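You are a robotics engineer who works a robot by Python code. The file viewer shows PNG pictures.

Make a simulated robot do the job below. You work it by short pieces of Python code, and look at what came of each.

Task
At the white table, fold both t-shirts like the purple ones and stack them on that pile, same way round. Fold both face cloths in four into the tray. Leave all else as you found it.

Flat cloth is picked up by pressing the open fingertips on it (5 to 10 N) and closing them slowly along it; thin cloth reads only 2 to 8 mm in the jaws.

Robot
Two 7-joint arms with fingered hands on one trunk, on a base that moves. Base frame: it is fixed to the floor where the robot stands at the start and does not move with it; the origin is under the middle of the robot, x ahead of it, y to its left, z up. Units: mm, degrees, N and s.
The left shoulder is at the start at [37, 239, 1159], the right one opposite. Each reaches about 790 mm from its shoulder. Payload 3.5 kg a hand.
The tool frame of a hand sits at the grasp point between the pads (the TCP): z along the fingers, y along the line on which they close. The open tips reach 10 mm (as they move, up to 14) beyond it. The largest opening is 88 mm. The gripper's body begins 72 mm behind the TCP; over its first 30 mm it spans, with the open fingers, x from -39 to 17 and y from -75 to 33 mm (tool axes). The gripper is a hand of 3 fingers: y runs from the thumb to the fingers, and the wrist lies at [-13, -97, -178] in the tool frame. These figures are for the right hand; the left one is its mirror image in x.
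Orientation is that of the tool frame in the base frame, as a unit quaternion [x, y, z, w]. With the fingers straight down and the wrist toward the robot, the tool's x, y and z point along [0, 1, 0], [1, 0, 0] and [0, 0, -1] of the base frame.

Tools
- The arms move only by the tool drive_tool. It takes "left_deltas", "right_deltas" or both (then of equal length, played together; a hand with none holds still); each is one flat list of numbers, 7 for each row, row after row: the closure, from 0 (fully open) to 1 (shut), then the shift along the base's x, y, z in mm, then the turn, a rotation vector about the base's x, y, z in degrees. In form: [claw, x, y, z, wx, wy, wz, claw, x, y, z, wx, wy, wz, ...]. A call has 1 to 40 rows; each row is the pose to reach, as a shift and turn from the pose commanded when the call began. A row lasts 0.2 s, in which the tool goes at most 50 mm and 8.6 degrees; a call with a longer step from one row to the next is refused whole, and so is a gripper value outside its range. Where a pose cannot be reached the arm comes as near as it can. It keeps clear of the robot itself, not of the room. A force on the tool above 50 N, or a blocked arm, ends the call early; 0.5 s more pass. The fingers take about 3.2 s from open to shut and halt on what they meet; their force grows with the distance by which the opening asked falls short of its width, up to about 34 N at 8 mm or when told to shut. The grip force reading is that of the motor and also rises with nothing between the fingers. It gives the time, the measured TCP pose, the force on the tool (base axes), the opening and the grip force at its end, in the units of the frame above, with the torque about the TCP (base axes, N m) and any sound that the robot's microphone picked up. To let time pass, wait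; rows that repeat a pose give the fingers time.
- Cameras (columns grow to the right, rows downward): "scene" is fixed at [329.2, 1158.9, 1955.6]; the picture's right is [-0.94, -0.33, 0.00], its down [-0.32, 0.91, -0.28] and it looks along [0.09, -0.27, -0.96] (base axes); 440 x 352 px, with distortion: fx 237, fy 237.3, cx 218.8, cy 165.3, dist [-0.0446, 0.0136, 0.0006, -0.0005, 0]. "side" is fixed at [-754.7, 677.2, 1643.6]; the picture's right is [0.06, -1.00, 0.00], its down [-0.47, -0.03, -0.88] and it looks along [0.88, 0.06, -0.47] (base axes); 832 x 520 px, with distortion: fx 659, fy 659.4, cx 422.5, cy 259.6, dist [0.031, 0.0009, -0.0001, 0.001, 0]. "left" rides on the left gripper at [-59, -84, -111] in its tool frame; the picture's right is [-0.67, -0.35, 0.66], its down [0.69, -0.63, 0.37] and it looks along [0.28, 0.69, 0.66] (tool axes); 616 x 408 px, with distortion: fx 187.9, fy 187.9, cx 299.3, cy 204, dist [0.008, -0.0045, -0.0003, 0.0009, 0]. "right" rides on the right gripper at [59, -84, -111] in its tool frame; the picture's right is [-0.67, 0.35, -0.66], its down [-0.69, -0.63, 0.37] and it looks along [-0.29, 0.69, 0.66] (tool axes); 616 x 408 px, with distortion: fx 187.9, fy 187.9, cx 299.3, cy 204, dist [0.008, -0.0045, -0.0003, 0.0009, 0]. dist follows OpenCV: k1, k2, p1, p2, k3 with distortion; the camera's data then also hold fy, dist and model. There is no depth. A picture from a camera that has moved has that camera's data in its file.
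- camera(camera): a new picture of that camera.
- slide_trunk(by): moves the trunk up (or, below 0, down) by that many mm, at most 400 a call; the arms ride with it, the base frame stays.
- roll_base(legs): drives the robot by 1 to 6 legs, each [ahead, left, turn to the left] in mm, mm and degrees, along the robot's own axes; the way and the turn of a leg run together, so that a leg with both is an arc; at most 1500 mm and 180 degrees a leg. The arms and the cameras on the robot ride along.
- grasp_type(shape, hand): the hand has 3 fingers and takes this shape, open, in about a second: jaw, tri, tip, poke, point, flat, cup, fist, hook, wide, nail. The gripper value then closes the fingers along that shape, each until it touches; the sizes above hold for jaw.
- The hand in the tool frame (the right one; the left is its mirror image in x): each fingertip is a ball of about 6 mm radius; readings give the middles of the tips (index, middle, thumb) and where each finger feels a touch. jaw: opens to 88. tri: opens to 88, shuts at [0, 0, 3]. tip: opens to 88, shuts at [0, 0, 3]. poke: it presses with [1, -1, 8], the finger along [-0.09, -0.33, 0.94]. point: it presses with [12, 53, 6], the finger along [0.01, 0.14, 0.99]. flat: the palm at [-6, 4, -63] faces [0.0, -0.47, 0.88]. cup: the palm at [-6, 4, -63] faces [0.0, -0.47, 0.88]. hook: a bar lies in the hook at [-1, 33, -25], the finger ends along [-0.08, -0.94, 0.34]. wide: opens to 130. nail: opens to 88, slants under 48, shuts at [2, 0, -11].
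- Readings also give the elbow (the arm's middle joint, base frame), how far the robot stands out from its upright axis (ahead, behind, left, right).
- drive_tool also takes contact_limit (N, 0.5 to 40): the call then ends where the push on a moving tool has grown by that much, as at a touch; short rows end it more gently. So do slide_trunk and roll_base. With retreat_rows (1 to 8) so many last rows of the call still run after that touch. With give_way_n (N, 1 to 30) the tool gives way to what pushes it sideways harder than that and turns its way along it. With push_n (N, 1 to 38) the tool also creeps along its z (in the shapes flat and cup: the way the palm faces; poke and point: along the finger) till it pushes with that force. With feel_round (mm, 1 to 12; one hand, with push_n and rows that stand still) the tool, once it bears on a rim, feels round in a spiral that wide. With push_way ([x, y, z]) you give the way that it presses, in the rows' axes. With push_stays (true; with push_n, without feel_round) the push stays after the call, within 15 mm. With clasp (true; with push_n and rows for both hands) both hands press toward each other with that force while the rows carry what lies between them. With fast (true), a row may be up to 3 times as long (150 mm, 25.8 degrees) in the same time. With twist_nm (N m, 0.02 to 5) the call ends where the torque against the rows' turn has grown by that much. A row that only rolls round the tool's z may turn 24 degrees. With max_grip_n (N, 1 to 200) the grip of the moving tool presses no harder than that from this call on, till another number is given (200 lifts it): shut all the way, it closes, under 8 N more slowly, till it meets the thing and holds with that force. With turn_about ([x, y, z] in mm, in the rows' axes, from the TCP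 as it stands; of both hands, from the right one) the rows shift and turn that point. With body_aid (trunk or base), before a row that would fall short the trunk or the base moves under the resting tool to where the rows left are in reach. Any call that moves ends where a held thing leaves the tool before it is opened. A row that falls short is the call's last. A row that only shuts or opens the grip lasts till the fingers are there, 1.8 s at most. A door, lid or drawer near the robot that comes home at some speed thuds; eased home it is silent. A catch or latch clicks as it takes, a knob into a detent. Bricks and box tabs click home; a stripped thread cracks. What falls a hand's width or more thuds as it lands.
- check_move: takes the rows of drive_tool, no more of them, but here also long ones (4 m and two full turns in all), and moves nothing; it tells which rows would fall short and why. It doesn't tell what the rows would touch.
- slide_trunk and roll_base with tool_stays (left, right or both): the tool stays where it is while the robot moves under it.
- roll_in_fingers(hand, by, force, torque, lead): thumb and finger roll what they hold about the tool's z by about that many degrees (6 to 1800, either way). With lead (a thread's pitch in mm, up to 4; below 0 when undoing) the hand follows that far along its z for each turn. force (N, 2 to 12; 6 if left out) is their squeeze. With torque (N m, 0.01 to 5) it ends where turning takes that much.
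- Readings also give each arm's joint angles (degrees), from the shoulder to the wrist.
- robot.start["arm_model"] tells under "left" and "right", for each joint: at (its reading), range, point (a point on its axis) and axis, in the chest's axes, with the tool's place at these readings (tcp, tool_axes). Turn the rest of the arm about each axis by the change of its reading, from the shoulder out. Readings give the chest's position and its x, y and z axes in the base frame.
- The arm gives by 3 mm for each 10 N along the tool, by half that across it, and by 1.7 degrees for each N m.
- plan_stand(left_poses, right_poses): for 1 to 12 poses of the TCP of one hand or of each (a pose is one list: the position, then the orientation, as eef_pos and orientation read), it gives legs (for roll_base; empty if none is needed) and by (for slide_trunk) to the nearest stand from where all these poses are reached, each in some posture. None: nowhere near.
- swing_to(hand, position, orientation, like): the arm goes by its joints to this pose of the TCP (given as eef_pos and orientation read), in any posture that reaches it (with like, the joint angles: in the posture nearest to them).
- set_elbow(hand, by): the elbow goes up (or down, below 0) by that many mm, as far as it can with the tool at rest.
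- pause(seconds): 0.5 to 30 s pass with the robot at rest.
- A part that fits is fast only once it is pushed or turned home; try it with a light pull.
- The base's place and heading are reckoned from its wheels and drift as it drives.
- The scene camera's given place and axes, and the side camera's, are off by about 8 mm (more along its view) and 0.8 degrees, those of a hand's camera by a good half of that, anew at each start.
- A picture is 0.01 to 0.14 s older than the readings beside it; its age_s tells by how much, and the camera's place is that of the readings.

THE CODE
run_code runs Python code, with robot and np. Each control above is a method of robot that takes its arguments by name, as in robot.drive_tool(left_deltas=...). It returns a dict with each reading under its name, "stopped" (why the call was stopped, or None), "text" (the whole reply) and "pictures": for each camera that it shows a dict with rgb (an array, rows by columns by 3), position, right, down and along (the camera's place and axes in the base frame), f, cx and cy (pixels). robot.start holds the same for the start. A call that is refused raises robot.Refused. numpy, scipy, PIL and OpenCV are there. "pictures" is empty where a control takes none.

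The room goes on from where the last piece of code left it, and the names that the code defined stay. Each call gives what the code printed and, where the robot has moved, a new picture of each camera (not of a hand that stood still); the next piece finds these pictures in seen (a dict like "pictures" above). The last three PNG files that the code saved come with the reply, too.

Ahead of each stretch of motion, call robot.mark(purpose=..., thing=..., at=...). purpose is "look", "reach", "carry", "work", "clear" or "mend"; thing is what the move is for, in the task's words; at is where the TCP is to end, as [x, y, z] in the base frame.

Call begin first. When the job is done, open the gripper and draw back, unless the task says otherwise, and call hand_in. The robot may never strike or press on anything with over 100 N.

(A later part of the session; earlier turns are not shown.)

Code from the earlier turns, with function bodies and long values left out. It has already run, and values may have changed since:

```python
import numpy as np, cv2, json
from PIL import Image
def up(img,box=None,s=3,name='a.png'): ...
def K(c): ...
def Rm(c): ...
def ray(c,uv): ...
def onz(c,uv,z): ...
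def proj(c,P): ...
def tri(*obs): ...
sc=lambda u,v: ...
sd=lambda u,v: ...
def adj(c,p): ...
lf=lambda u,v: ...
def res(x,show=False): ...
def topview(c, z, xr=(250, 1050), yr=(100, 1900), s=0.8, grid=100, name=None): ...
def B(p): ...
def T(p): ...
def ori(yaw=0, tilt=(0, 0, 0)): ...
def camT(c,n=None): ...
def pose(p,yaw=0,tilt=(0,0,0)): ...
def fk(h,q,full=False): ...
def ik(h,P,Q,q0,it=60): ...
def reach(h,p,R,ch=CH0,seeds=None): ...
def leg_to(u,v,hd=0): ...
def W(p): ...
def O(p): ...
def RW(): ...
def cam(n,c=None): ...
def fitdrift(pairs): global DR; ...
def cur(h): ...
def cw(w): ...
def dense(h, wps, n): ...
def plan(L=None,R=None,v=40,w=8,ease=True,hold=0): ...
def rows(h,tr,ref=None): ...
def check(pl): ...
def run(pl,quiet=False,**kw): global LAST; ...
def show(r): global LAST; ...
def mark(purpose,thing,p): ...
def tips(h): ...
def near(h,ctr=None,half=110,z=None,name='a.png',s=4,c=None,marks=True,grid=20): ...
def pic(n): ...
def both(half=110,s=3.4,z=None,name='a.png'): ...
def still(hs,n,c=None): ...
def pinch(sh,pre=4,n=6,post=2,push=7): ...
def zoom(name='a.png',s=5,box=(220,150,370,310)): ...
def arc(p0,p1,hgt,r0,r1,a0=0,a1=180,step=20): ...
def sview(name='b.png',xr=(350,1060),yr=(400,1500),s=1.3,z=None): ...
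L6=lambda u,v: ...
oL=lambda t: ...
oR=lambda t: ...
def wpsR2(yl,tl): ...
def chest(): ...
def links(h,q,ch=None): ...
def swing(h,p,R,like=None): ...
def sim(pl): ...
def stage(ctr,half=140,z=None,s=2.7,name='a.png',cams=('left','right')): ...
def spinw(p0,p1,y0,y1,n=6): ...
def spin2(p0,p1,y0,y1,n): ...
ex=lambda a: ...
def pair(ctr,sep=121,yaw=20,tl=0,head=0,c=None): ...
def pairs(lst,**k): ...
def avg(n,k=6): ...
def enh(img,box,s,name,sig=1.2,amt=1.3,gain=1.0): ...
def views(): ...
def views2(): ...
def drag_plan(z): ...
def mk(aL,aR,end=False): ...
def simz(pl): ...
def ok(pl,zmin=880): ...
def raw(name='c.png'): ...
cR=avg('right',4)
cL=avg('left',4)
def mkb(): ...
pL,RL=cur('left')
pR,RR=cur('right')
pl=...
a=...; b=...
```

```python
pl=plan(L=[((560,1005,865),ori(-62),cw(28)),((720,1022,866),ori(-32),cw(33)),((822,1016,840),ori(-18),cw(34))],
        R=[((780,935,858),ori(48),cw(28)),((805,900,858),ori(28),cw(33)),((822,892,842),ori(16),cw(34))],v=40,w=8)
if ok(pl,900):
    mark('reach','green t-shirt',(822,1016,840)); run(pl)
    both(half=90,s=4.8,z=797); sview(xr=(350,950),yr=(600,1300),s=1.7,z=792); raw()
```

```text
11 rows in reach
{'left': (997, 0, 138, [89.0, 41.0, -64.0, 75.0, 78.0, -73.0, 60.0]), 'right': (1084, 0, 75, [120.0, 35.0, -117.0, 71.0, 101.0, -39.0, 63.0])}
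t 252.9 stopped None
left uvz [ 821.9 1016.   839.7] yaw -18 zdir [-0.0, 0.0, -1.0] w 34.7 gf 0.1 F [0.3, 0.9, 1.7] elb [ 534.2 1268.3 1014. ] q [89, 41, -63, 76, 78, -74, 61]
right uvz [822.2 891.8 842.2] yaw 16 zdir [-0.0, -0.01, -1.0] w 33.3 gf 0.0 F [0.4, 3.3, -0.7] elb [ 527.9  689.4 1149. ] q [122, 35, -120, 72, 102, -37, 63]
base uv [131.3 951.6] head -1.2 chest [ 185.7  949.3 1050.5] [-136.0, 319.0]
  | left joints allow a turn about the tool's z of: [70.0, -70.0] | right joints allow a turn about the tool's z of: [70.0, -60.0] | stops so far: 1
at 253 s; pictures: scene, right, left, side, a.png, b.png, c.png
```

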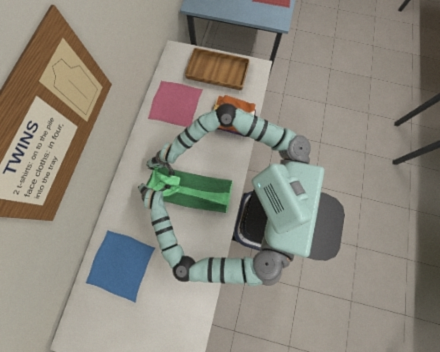

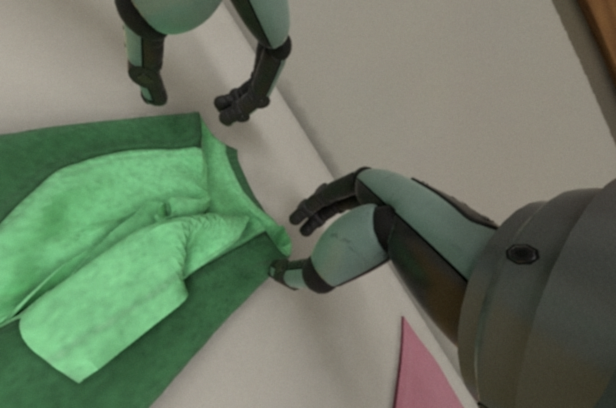

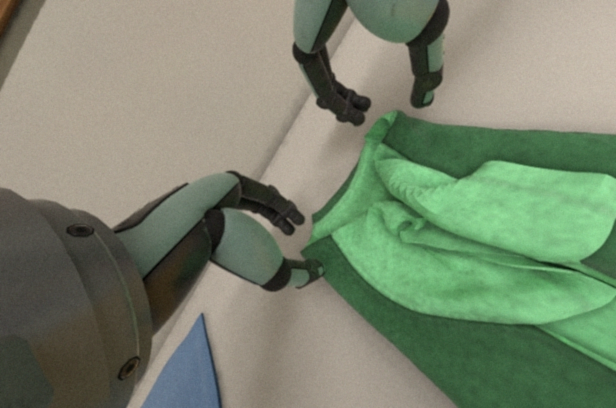

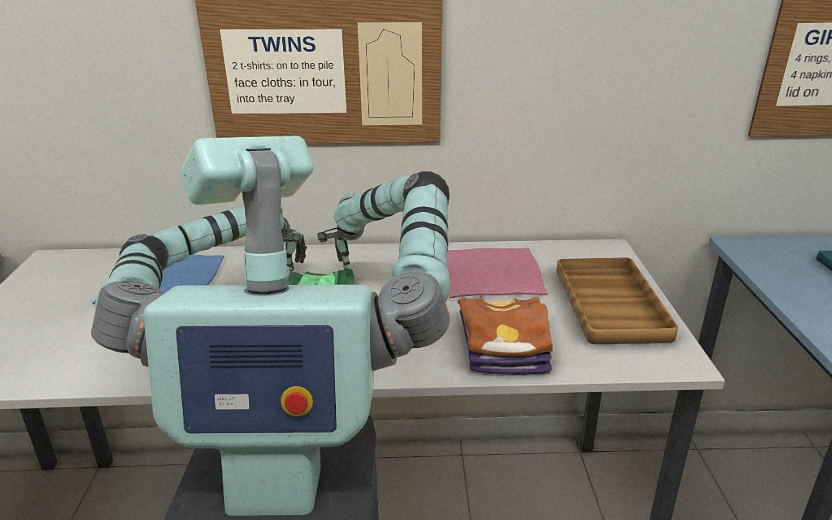

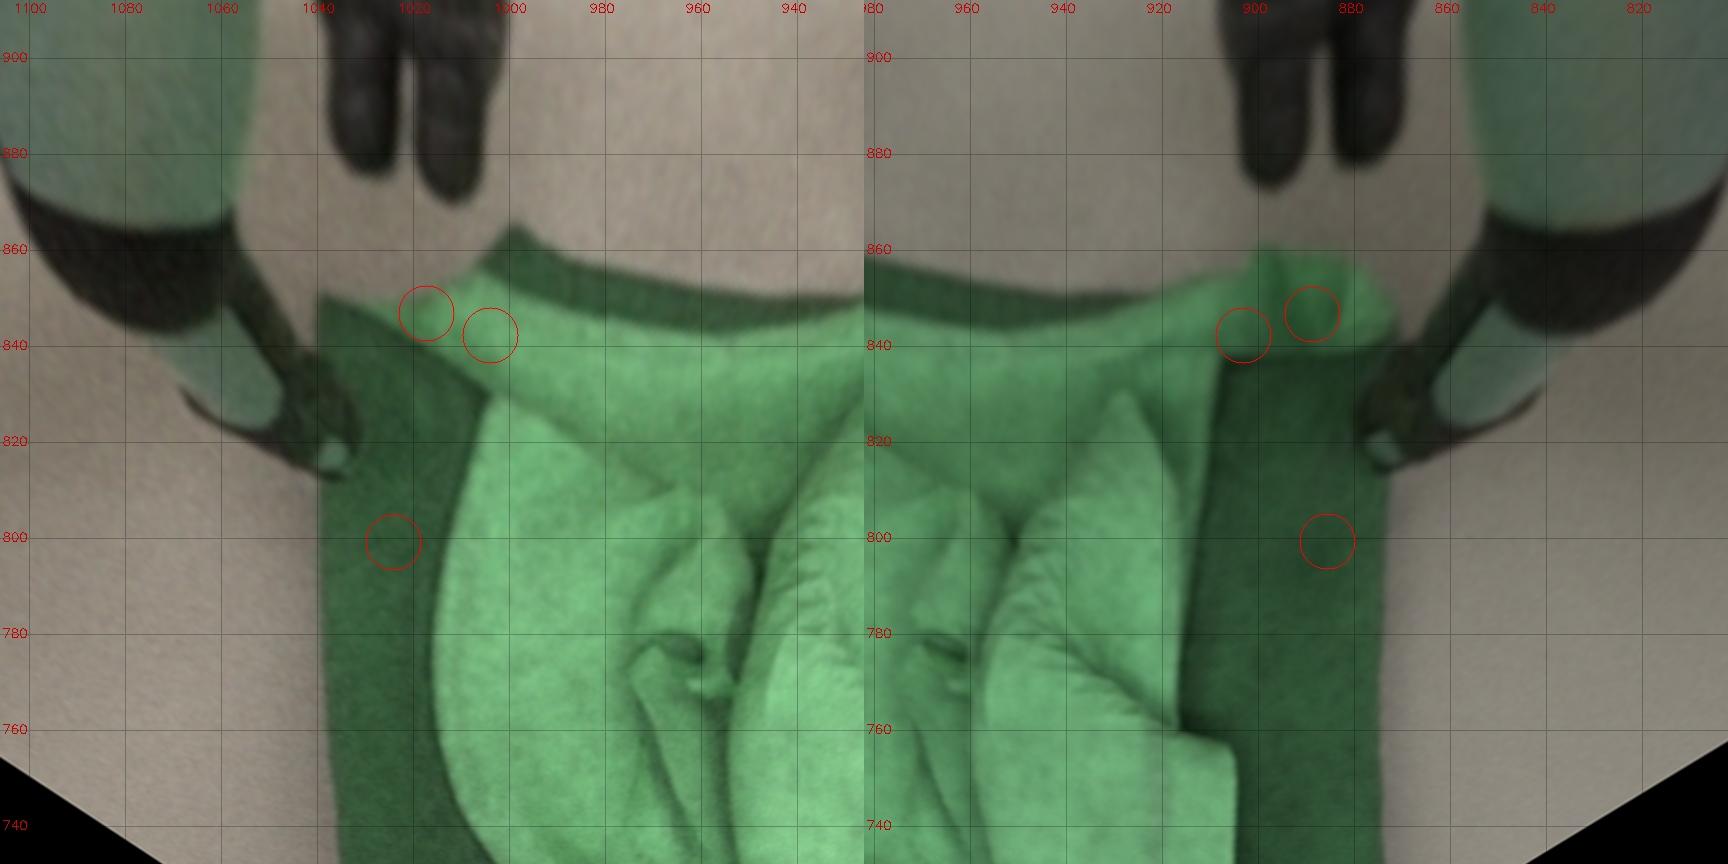

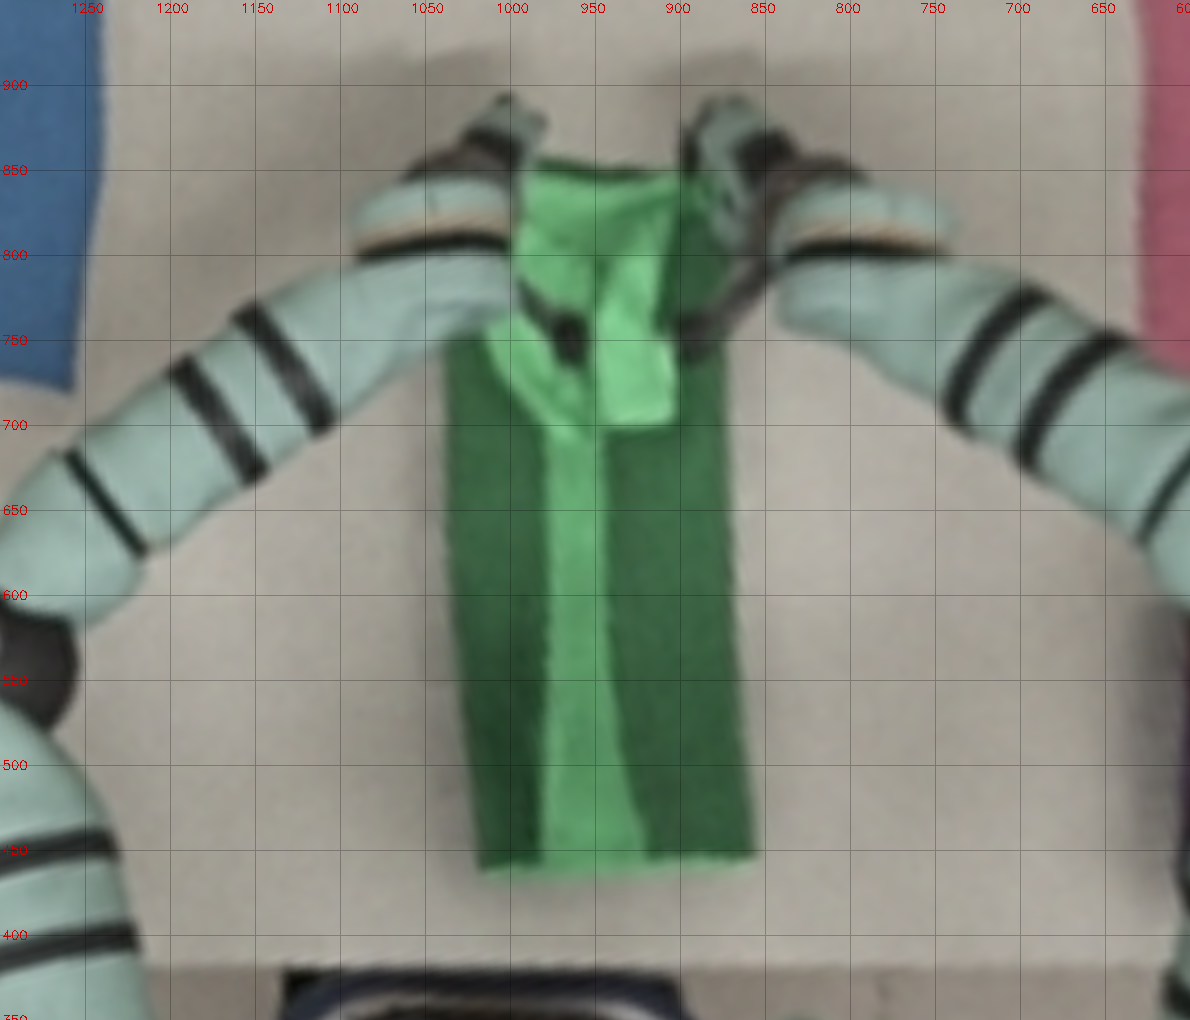

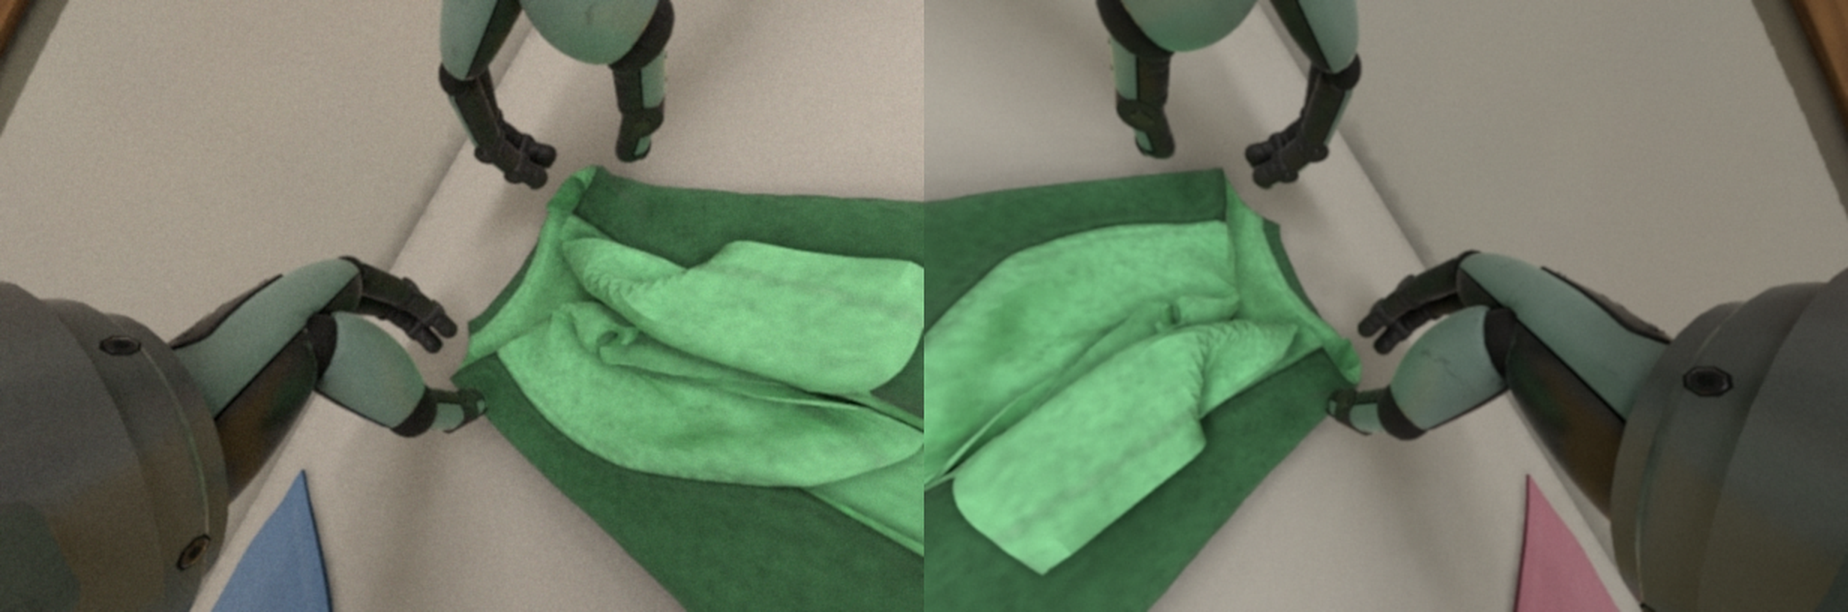

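```python
pl=plan(L=[((821,1017,797),ori(-18),cw(34))],R=[((823,893,799),ori(16),cw(34))],v=13,w=6)
mark('reach','green t-shirt',(821,1017,797)); run(pl,quiet=True)
pinch({'left':(-15,4),'right':(-15,-3)},pre=3,n=7,push=7)
both(half=90,s=4.8,z=795); zoom('c.png')
```

```text
t 257.3 stopped None
left uvz [ 805.6 1020.   791. ] yaw -18 zdir [0.0, 0.0, -1.0] w 11.1 gf 12.5 F [2.9, -0.1, 8.5] elb [ 525.3 1278.4  986. ] q [83, 41, -64, 79, 72, -70, 63]
right uvz [808.6 890.5 791.2] yaw 16 zdir [0.01, 0.0, -1.0] w 11.7 gf 12.2 F [2.6, 2.7, 7.0] elb [ 534.   690.7 1128. ] q [118, 33, -123, 74, 88, -31, 74]
base uv [131.3 951.6] head -1.2 chest [ 183.9  949.3 1050.7] [-136.0, 319.0]
  | left joints allow a turn about the tool's z of: [70.0, -80.0] | right joints allow a turn about the tool's z of: [80.0, -10.0] | stops so far: 1
at 257 s; pictures: scene, right, left, side, a.png, c.png
```

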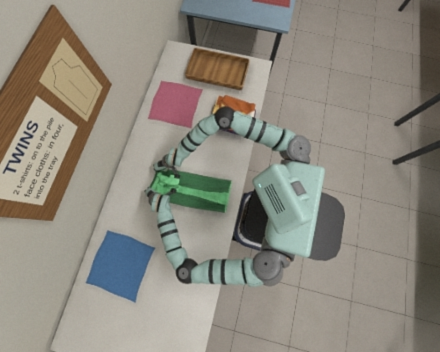

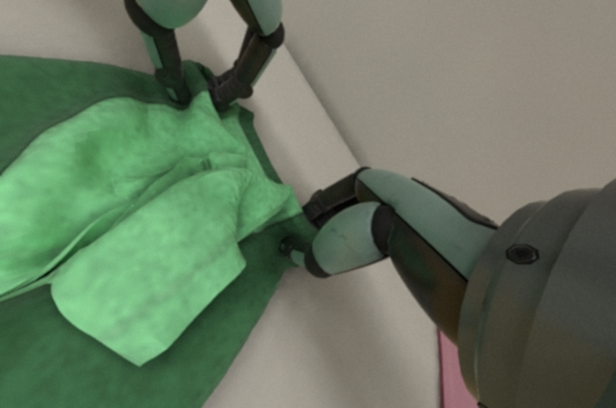

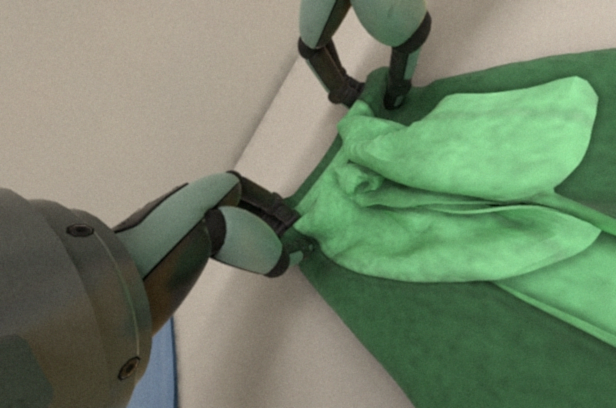

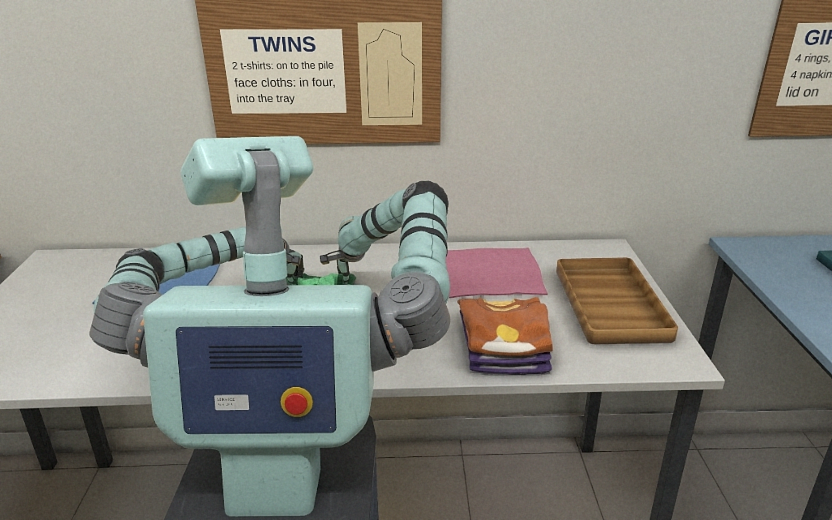

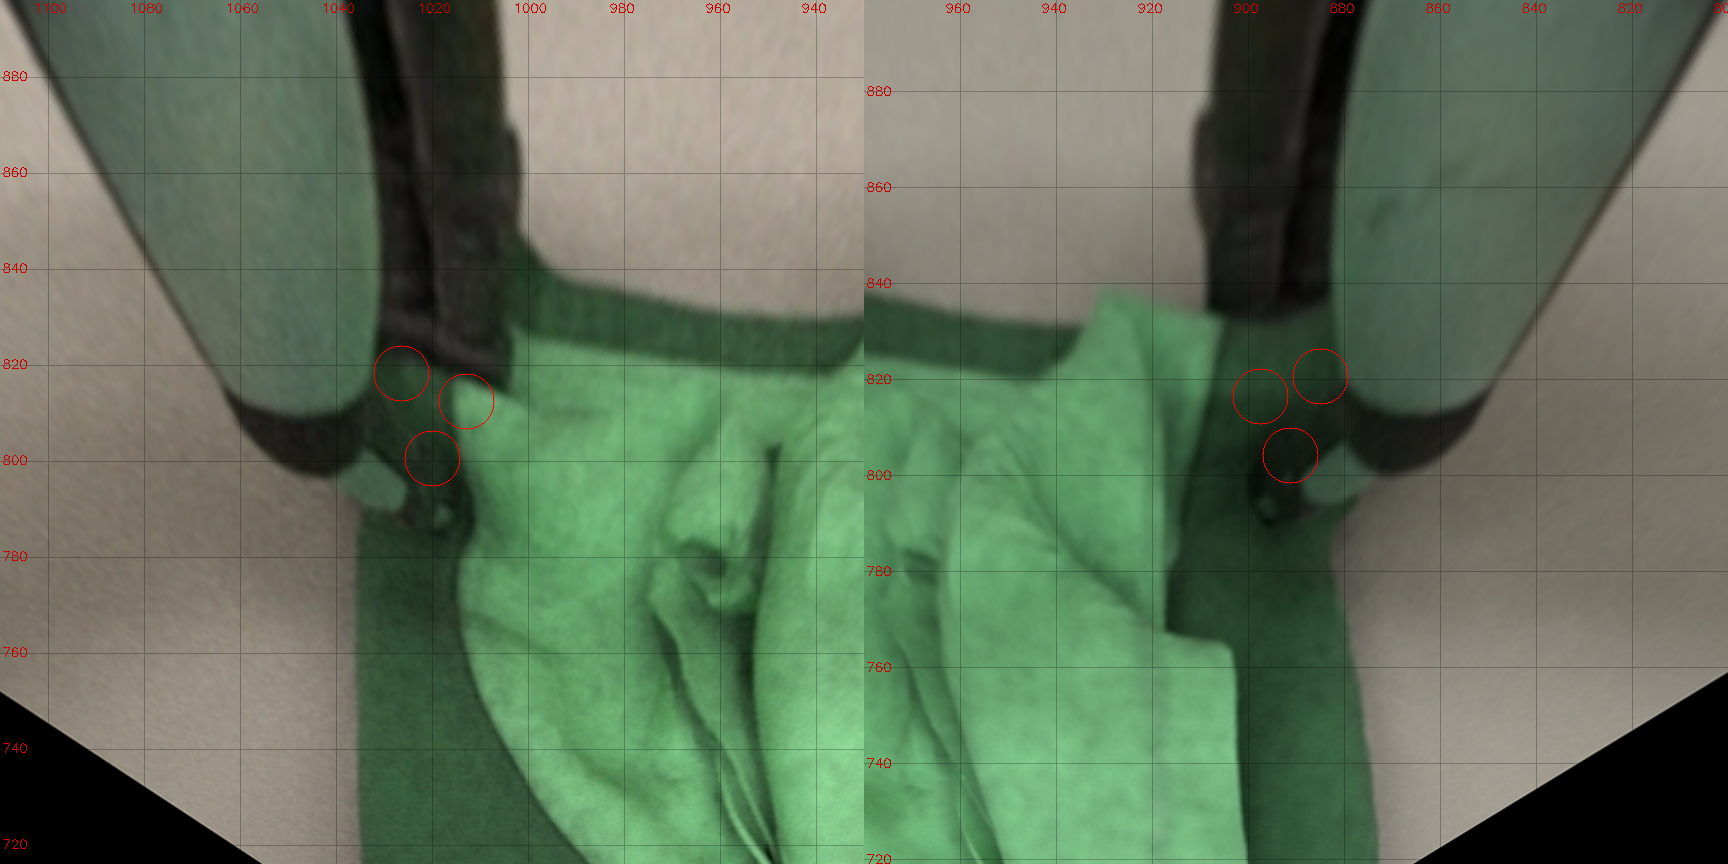

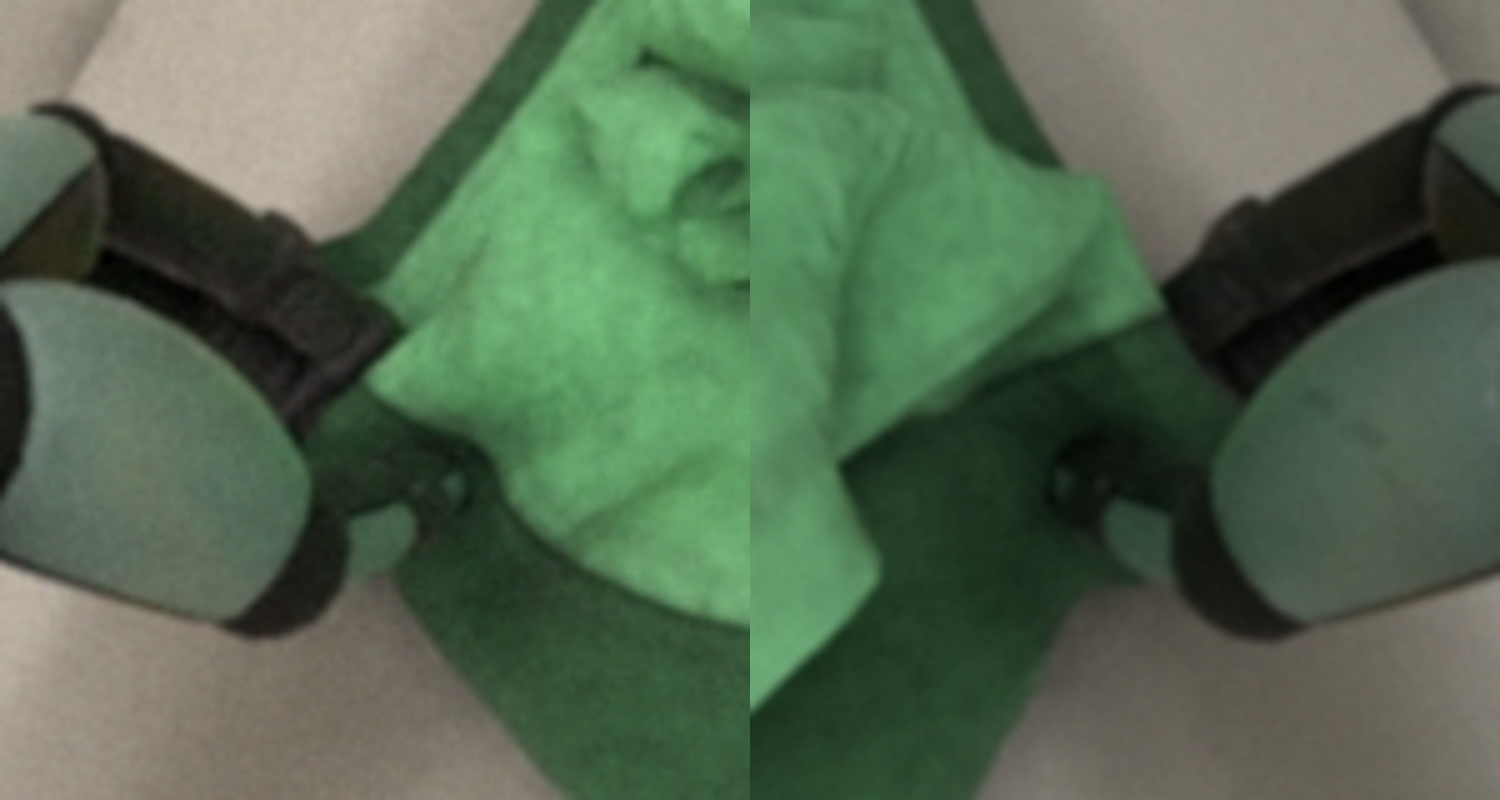

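```python
pL,RL=cur('left'); pR,RR=cur('right'); sep=pL[1]-pR[1]; print(sep)
up1=[((800,955,830),sep,20,0,1),((775,953,875),sep,24,0,1.5),((728,950,915),sep,28,-3,2)]
D=np.array([126,12,0])  # base roll
dn=[((560,939,895),sep,28,-10,3),((520,938,860),sep,28,-17,3.5),((492,937,820),sep,28,-23,4)]
pl=plan(**pairs(up1+[(tuple(np.array(a[0])+D),)+a[1:] for a in dn]+[(tuple(np.array((447,936,820))+D),sep,28,-3,4)],c=1),v=25,w=6)
ok(pl)
```

```text
129.56579275083095
17 rows in reach
{'left': (963, 0, 138, [76.0, 55.0, -67.0, 138.0, 68.0, -100.0, 106.0]), 'right': (1131, 0, 134, [124.0, 54.0, -118.0, 134.0, 50.0, -56.0, 116.0])}
at 257 s; pictures: scene, side
```

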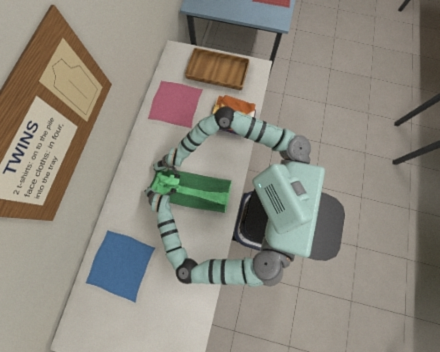

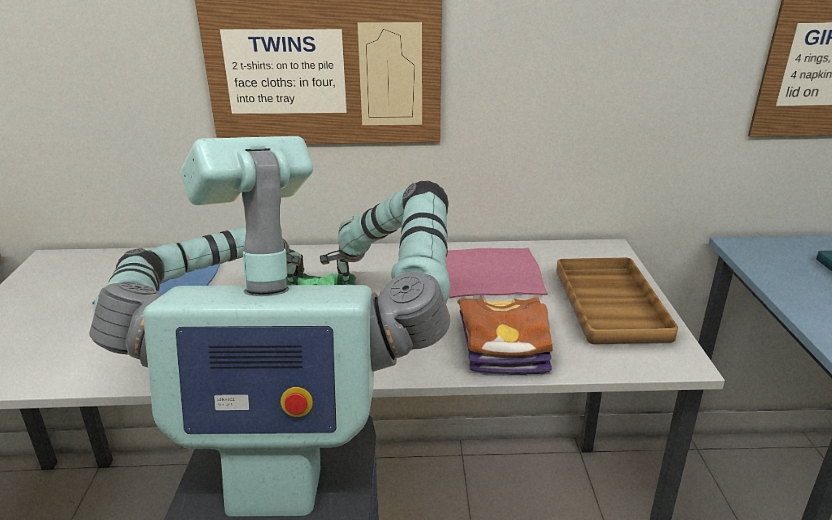

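```python
pl=plan(**pairs(up1,c=1),v=24,w=6)
mark('work','green t-shirt',(492,1002,820)); r=run(pl)
if not r['stopped'] and min(r['left_grip_width'],r['right_grip_width'])>2:
    r=robot.roll_base(legs=[leg_to(5,941,0)]); show(r)
    sview(xr=(350,950),yr=(600,1300),s=1.7,z=792); raw()
```

```text
t 259.5 stopped None
left uvz [ 726.2 1015.7  912.1] yaw -26 zdir [0.05, -0.0, -1.0] w 6.8 gf 12.3 F [1.3, 0.2, 0.8] elb [ 510.7 1327.4 1050. ] q [90, 54, -60, 105, 85, -84, 72]
right uvz [729.2 885.3 911.3] yaw 30 zdir [0.05, -0.01, -1.0] w 7.8 gf 12.2 F [1.6, 2.8, -1.4] elb [ 483.  622. 1218.] q [133, 51, -119, 101, 90, -36, 66]
base uv [131.3 951.6] head -1.2 chest [ 184.   949.4 1053.1] [-136.0, 319.0]
  | left joints allow a turn about the tool's z of: [120.0, -110.0] | right joints allow a turn about the tool's z of: [120.0, -110.0] | stops so far: 1
t 261.6 stopped None
left uvz [ 605.9 1009.1  911.3] yaw -26 zdir [0.05, -0.0, -1.0] w 6.8 gf 12.1 F [-0.5, -0.3, 1.6] elb [ 388.  1319.1 1050. ] q [90, 54, -60, 105, 85, -84, 72]
right uvz [609.9 878.7 910.5] yaw 31 zdir [0.05, -0.0, -1.0] w 7.8 gf 12.0 F [0.0, 1.9, -1.1] elb [ 365.3  614.2 1218. ] q [133, 51, -119, 101, 90, -36, 66]
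base uv [  9.9 939.2] head -0.6 chest [  64.   938.6 1053.1] [-138.0, 317.0]
  | stops so far: 1
at 262 s; pictures: scene, right, left, side, b.png, c.png
```

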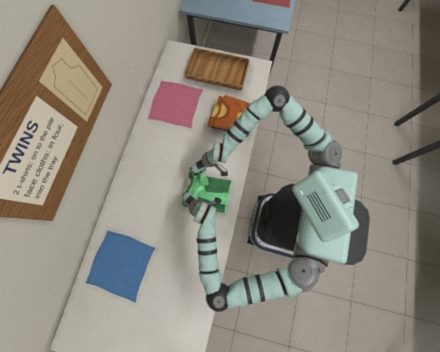

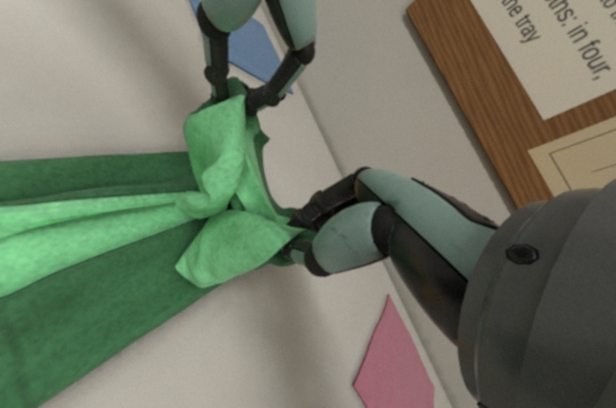

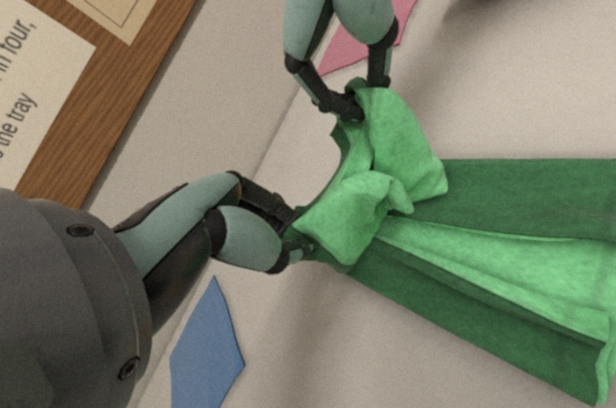

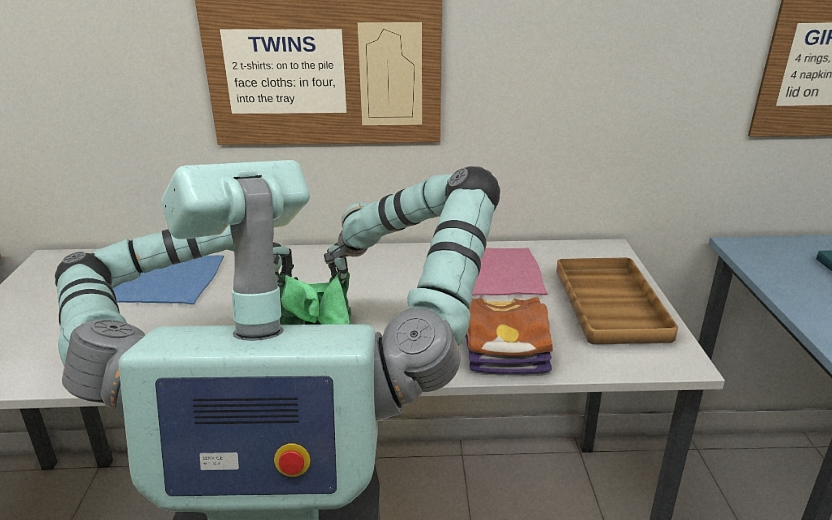

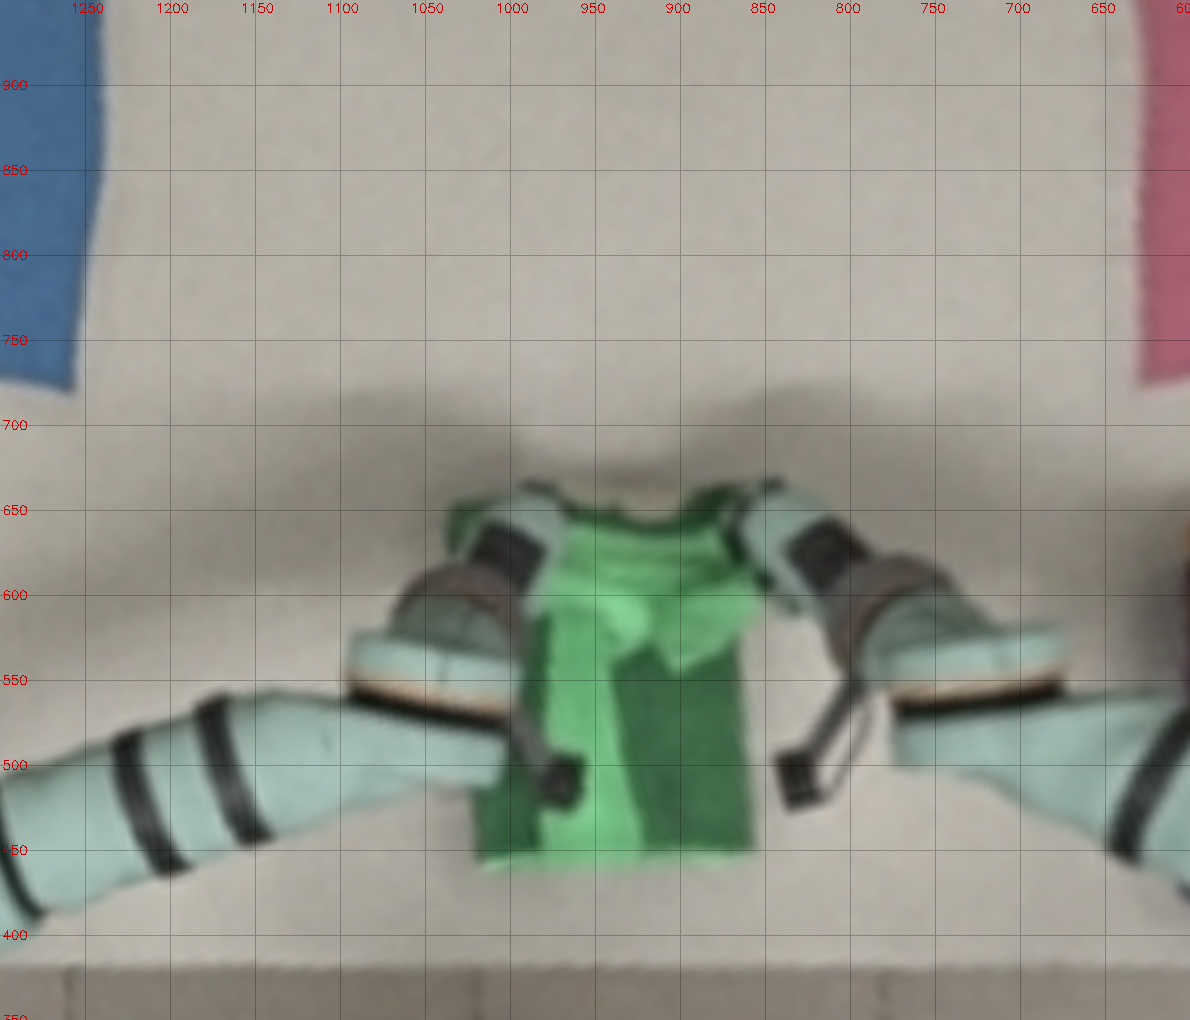

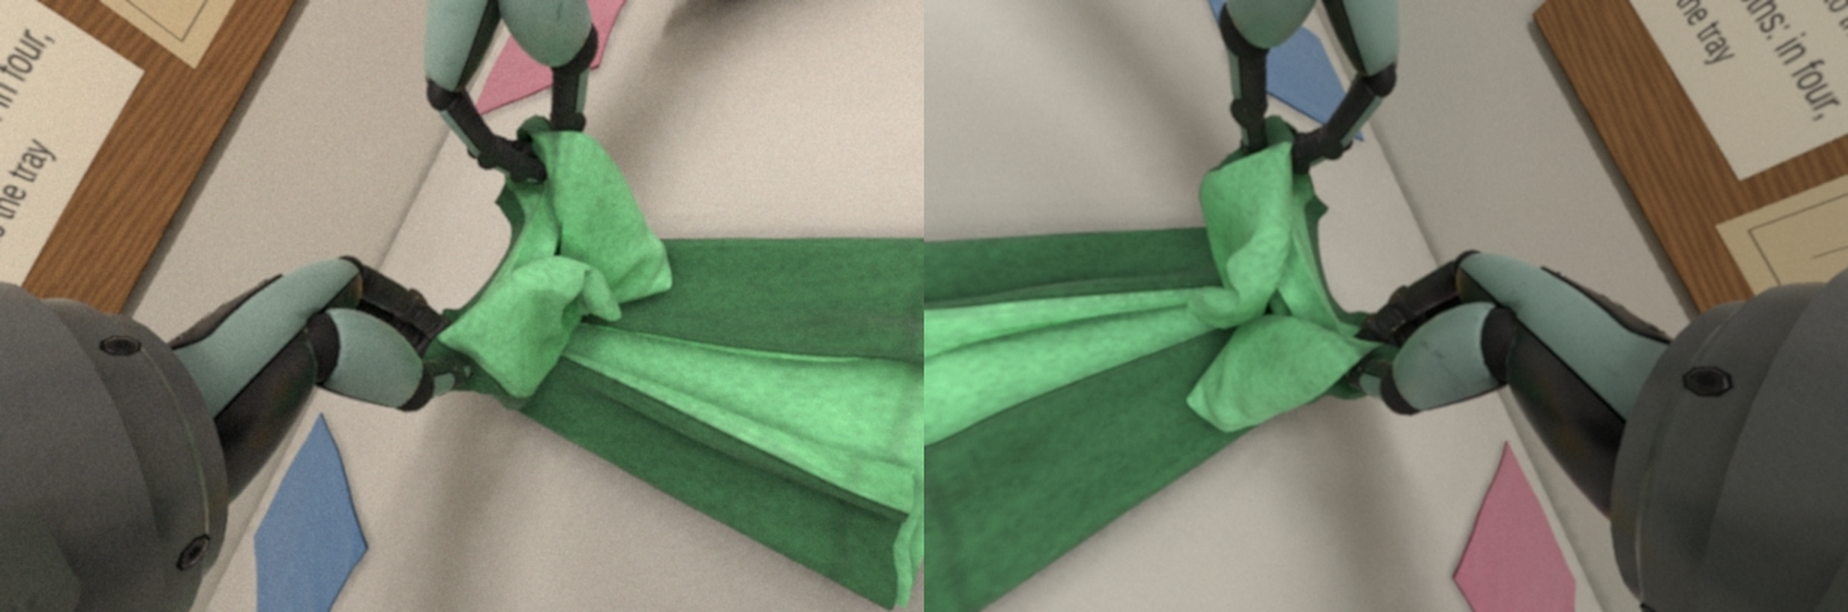

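```python
pl=plan(**pairs([((560,940,892),sep,28,-10,3),((520,938,858),sep,28,-17,3.5),((492,937,822),sep,28,-23,4)],c=1),v=20,w=6)
if ok(pl,900):
    mark('work','green t-shirt',(488,1002,822)); run(pl)
    sview(xr=(350,750),yr=(750,1150),s=2.6,z=800); raw()
    stage((530,940),half=140,z=795,s=3.1)
```

```text
9 rows in reach
{'left': (959, 0, 138, [71.0, 53.0, -72.0, 138.0, 40.0, -101.0, 105.0]), 'right': (1128, 0, 135, [113.0, 52.0, -115.0, 135.0, 33.0, -79.0, 127.0])}
t 264.5 stopped None
left uvz [ 487.1 1002.3  822.8] yaw -26 zdir [0.39, -0.0, -0.92] w 6.6 gf 12.0 F [0.5, 0.0, 2.2] elb [ 356.1 1339.9  958. ] q [71, 53, -71, 138, 41, -102, 105]
right uvz [495.9 872.9 821.7] yaw 34 zdir [0.39, -0.0, -0.92] w 7.8 gf 11.9 F [0.6, 1.0, 2.1] elb [ 388.6  579.4 1125. ] q [112, 53, -114, 135, 33, -80, 126]
base uv [ 10.1 939.1] head -0.6 chest [  63.3  938.5 1053. ] [-138.0, 317.0]
  | left joints allow a turn about the tool's z of: [70.0, -80.0] | right joints allow a turn about the tool's z of: [40.0, -190.0] | stops so far: 1
at 266 s; pictures: scene, right, left, side, b.png, c.png, a.png
```

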